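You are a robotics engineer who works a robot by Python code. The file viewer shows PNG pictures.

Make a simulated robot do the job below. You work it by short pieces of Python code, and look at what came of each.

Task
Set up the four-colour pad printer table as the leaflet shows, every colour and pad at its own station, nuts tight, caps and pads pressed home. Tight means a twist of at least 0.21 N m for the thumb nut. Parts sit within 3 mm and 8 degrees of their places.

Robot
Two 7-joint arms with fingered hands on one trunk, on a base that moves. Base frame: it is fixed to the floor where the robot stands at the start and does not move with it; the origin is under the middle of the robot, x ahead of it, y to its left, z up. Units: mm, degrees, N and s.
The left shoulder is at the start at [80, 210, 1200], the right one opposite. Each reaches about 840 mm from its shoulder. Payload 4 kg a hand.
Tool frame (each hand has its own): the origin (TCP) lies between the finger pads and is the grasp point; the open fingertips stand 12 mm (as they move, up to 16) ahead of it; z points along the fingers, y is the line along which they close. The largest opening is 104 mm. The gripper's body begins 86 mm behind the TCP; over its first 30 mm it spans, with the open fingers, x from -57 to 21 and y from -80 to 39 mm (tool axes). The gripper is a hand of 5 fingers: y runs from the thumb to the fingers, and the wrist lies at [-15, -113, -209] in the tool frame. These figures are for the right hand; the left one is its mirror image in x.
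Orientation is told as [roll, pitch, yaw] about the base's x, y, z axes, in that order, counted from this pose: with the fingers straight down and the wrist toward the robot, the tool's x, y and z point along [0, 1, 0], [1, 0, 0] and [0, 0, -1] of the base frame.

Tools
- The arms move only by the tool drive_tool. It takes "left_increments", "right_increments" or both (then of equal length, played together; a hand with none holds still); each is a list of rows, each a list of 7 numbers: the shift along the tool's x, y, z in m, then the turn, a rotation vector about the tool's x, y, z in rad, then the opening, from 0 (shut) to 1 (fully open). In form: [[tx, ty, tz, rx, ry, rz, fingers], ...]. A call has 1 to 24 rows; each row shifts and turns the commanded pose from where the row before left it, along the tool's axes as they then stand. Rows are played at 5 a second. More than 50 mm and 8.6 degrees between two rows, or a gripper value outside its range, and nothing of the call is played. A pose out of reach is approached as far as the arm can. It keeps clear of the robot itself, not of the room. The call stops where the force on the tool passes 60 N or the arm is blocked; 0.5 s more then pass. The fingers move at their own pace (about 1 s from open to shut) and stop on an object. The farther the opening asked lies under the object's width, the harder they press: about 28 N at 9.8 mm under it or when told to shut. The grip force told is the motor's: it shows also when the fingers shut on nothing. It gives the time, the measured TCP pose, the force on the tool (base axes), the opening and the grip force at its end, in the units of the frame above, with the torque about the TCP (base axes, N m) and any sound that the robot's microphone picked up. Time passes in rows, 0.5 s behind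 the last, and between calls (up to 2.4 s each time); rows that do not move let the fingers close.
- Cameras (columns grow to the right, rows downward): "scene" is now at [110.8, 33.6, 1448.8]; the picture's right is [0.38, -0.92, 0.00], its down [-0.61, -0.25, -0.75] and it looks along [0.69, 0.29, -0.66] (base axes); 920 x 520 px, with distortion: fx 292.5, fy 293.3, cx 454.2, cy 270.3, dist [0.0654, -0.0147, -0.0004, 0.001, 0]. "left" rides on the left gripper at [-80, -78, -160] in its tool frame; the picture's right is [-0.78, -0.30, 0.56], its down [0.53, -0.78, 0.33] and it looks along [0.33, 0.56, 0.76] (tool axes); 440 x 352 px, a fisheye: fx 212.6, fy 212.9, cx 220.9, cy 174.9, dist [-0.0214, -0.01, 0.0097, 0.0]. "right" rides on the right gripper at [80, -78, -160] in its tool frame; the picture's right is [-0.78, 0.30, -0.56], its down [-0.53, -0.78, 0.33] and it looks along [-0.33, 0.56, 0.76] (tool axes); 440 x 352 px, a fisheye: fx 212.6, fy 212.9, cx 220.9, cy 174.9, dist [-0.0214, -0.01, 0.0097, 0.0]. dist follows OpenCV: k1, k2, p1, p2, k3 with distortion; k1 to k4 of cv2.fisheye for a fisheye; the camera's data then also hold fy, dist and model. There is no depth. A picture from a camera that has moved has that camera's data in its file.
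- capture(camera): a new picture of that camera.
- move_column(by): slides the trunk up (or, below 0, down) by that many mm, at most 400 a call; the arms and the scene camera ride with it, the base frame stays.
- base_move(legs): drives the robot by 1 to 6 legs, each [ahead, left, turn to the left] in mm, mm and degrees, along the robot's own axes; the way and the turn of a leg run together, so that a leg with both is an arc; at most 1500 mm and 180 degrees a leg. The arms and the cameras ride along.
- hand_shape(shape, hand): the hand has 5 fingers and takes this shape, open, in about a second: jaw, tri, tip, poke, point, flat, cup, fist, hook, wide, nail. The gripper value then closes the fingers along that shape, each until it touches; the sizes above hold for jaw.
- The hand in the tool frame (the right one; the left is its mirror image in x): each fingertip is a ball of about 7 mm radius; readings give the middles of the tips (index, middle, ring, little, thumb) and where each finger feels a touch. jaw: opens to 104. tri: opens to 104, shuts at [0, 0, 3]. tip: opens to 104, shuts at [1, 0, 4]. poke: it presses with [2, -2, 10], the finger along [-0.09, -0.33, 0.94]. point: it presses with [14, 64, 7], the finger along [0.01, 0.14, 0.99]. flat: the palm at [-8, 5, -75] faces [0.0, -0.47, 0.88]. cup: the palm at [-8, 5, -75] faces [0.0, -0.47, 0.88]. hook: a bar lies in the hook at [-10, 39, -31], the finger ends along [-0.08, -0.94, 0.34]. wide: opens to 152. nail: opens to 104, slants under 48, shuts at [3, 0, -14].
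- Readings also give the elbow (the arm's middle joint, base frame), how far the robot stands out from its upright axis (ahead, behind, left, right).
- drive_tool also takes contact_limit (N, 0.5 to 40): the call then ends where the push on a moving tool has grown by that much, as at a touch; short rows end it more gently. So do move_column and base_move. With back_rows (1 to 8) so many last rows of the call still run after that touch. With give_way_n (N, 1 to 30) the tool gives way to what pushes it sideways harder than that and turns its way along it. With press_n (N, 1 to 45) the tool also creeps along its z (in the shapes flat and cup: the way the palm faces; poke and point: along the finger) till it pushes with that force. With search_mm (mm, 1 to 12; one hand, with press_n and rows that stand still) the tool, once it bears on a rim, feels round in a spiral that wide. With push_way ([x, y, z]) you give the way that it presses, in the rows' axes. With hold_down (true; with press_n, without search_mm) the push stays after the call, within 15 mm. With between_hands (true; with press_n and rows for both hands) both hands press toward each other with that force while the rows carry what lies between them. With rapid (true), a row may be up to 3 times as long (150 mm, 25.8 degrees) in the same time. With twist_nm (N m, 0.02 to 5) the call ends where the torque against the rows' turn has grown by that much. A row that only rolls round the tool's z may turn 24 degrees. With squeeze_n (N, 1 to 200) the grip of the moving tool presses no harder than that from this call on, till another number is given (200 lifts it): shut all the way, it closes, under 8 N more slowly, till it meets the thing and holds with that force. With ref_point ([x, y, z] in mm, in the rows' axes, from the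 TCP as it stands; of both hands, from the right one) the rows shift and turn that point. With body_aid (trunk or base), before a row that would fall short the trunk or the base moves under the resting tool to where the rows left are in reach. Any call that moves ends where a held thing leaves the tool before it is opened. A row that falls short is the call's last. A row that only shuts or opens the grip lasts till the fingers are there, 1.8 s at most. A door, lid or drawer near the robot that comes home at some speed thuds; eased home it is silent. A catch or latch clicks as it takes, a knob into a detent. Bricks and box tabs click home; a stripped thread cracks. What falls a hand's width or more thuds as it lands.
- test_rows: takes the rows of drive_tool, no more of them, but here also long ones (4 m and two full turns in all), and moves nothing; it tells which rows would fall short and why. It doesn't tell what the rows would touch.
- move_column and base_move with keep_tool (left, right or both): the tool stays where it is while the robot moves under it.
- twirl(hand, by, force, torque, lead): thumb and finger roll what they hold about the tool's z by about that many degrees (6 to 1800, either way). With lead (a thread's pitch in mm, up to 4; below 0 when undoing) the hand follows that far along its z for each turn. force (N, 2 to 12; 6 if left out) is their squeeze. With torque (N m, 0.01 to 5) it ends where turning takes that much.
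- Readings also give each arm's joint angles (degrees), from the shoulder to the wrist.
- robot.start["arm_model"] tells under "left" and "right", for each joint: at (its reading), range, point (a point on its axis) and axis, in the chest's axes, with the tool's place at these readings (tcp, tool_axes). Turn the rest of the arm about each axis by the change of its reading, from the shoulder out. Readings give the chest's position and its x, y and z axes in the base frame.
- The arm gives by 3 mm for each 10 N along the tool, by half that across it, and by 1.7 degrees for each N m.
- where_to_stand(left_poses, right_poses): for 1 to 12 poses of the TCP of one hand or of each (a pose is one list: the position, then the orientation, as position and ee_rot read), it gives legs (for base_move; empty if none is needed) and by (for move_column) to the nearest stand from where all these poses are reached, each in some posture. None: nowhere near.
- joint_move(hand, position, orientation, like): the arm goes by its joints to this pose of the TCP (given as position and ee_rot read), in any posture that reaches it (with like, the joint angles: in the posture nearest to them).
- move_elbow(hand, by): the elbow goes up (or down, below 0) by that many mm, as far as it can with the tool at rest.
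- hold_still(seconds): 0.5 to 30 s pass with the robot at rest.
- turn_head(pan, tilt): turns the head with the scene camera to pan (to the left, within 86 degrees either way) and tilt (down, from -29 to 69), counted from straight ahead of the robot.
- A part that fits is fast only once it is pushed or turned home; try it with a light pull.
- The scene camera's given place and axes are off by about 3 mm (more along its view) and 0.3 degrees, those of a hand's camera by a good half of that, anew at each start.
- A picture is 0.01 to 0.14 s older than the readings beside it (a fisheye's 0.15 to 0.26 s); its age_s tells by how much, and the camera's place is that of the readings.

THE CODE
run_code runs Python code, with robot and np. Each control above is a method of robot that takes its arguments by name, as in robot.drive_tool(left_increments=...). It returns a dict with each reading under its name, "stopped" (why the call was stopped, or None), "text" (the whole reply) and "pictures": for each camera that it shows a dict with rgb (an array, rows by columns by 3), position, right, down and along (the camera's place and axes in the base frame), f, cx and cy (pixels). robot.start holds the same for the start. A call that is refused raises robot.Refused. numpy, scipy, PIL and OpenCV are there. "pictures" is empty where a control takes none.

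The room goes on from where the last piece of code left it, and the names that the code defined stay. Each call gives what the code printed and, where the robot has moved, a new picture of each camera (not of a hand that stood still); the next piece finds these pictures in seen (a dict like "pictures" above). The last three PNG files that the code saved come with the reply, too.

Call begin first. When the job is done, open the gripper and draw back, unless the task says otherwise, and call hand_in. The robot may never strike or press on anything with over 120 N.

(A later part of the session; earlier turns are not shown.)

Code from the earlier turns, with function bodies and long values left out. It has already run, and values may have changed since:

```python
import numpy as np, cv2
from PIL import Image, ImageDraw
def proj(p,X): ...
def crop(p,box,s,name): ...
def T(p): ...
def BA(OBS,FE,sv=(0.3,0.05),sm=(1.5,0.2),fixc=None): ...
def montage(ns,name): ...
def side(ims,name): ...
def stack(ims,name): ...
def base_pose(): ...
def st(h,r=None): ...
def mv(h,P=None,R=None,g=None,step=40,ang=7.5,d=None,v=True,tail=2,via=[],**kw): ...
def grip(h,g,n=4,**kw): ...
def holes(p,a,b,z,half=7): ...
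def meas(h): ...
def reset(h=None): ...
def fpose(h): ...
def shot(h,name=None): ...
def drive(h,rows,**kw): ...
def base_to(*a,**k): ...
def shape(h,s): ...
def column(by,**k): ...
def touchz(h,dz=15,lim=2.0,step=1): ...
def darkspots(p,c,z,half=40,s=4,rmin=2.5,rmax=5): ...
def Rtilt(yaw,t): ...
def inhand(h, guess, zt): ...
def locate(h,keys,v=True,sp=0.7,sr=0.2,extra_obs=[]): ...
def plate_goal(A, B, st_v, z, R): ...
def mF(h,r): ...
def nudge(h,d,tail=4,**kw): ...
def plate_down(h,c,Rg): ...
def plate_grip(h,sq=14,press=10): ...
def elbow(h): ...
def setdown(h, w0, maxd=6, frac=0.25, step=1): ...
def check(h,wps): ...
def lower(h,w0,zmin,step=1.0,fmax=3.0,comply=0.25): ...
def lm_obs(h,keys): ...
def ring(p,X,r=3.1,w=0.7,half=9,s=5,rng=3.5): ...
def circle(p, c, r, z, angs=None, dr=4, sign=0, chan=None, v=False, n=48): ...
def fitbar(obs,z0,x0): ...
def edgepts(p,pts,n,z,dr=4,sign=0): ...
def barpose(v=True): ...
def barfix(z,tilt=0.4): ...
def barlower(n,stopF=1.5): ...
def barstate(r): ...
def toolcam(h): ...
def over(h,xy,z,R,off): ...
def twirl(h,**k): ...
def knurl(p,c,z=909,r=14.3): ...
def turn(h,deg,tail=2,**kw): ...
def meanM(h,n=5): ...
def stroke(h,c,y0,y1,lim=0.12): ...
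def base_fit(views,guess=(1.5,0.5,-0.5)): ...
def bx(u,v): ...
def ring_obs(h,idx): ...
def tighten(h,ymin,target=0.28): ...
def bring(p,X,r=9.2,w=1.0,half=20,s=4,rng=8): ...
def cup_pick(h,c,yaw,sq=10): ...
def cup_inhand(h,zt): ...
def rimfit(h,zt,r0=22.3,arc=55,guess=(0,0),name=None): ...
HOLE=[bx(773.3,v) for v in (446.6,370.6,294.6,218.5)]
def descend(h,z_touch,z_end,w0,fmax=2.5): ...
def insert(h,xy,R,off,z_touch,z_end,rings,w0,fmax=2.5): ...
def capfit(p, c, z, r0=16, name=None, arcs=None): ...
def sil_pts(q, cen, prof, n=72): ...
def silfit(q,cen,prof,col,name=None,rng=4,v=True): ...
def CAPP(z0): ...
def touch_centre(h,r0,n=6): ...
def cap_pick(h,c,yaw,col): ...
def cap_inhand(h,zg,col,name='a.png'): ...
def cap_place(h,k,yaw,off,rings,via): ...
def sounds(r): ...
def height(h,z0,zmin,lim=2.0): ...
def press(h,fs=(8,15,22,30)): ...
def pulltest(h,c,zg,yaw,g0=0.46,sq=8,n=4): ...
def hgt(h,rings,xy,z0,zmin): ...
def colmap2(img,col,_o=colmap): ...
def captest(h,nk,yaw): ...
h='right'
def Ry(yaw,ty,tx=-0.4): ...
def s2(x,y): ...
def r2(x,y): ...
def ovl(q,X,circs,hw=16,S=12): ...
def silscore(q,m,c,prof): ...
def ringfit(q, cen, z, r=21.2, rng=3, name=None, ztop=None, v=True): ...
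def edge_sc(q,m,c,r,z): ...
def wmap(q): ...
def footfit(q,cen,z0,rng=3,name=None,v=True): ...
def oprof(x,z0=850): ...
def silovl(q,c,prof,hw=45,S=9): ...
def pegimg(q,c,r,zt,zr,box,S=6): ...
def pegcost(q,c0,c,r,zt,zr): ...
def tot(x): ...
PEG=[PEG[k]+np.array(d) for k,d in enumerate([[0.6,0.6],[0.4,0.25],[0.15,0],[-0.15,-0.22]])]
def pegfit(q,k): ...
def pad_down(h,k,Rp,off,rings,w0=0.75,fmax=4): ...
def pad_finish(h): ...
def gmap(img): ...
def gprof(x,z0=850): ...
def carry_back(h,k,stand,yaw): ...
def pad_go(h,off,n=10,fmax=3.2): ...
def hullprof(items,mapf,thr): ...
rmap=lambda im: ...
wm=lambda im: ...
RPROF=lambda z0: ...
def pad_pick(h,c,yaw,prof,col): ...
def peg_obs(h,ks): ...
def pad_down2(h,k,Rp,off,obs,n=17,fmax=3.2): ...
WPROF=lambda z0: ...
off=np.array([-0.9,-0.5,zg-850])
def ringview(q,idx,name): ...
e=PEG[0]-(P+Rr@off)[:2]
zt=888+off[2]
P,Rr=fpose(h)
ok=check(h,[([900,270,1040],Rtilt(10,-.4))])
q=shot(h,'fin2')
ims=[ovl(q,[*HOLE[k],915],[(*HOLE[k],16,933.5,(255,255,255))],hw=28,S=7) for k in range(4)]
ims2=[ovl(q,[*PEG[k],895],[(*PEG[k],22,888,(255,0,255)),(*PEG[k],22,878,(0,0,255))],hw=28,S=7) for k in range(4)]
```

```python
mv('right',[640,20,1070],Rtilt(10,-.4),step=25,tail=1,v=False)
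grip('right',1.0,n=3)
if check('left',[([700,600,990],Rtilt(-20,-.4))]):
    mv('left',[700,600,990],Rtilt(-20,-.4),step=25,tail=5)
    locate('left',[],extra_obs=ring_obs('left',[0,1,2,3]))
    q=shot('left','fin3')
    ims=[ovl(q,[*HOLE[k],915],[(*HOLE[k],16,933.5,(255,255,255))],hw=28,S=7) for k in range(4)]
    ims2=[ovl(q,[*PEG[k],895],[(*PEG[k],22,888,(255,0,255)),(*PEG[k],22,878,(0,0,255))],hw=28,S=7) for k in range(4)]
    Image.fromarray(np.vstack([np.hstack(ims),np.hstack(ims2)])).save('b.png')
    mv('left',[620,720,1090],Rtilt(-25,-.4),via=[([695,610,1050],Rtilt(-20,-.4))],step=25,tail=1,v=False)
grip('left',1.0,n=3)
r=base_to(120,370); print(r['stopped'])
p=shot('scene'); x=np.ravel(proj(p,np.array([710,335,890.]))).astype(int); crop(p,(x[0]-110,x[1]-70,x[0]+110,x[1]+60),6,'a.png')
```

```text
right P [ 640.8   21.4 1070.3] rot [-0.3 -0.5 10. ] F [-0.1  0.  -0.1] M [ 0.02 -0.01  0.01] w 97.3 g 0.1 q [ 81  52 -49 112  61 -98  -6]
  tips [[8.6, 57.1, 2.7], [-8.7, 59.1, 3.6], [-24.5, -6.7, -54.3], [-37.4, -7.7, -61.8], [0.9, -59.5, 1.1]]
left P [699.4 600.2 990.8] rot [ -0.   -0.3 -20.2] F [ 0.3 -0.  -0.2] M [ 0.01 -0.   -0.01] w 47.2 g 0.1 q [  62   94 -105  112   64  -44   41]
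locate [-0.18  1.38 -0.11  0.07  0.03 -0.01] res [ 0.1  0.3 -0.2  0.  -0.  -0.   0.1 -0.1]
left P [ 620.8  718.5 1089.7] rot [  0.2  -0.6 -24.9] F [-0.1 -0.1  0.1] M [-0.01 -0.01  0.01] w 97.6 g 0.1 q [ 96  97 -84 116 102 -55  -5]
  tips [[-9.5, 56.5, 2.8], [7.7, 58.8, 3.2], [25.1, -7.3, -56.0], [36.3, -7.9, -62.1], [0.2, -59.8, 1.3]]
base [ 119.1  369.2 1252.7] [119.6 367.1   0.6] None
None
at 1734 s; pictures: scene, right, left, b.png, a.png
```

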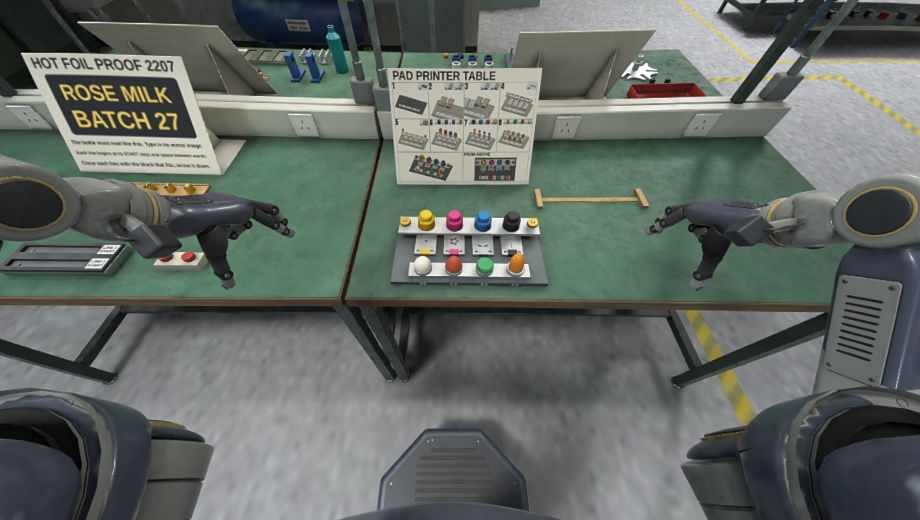

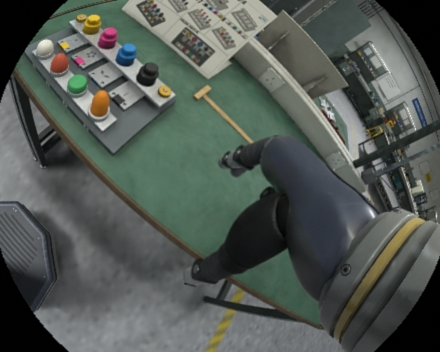

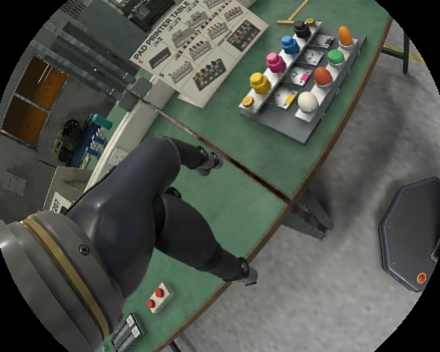

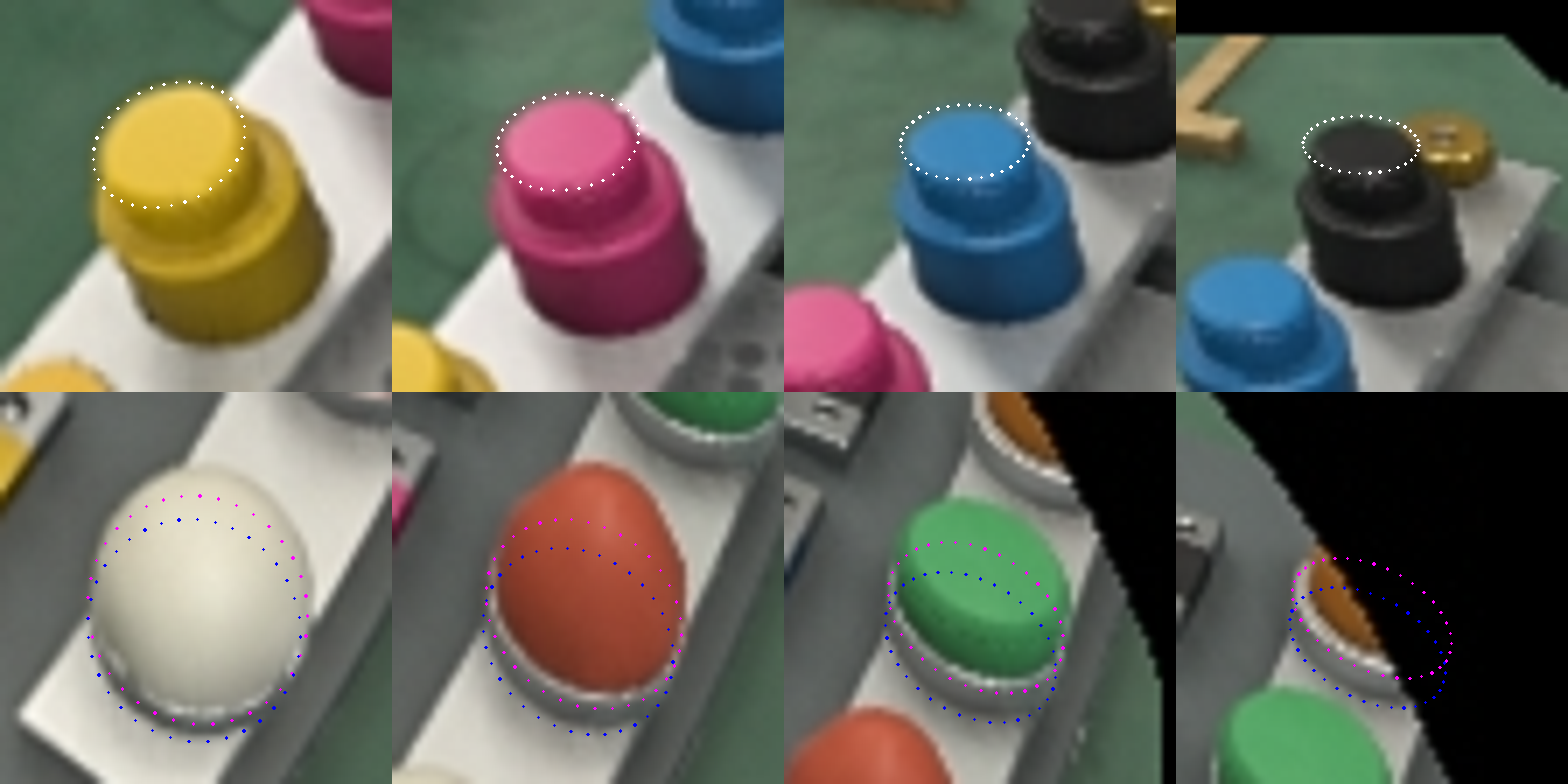

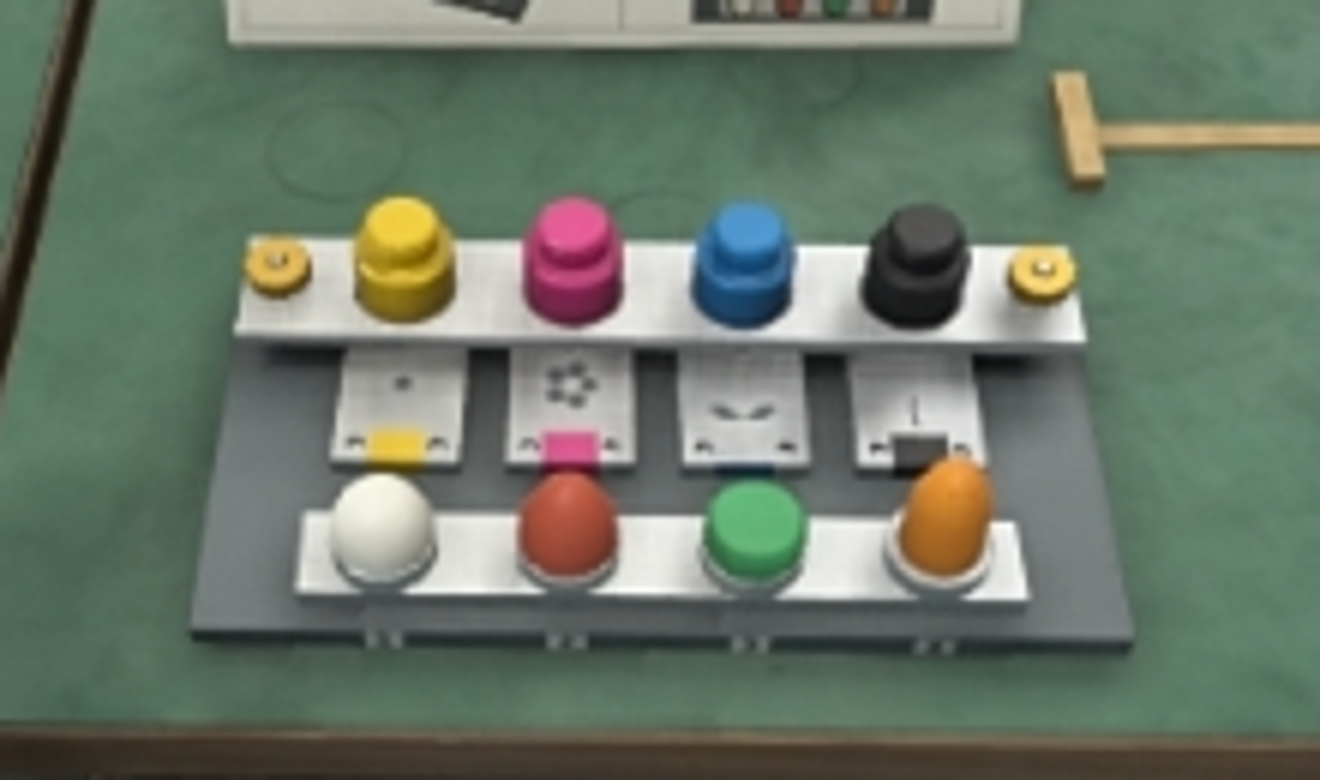

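Request:
hand_in()

```text
Handed in.
```

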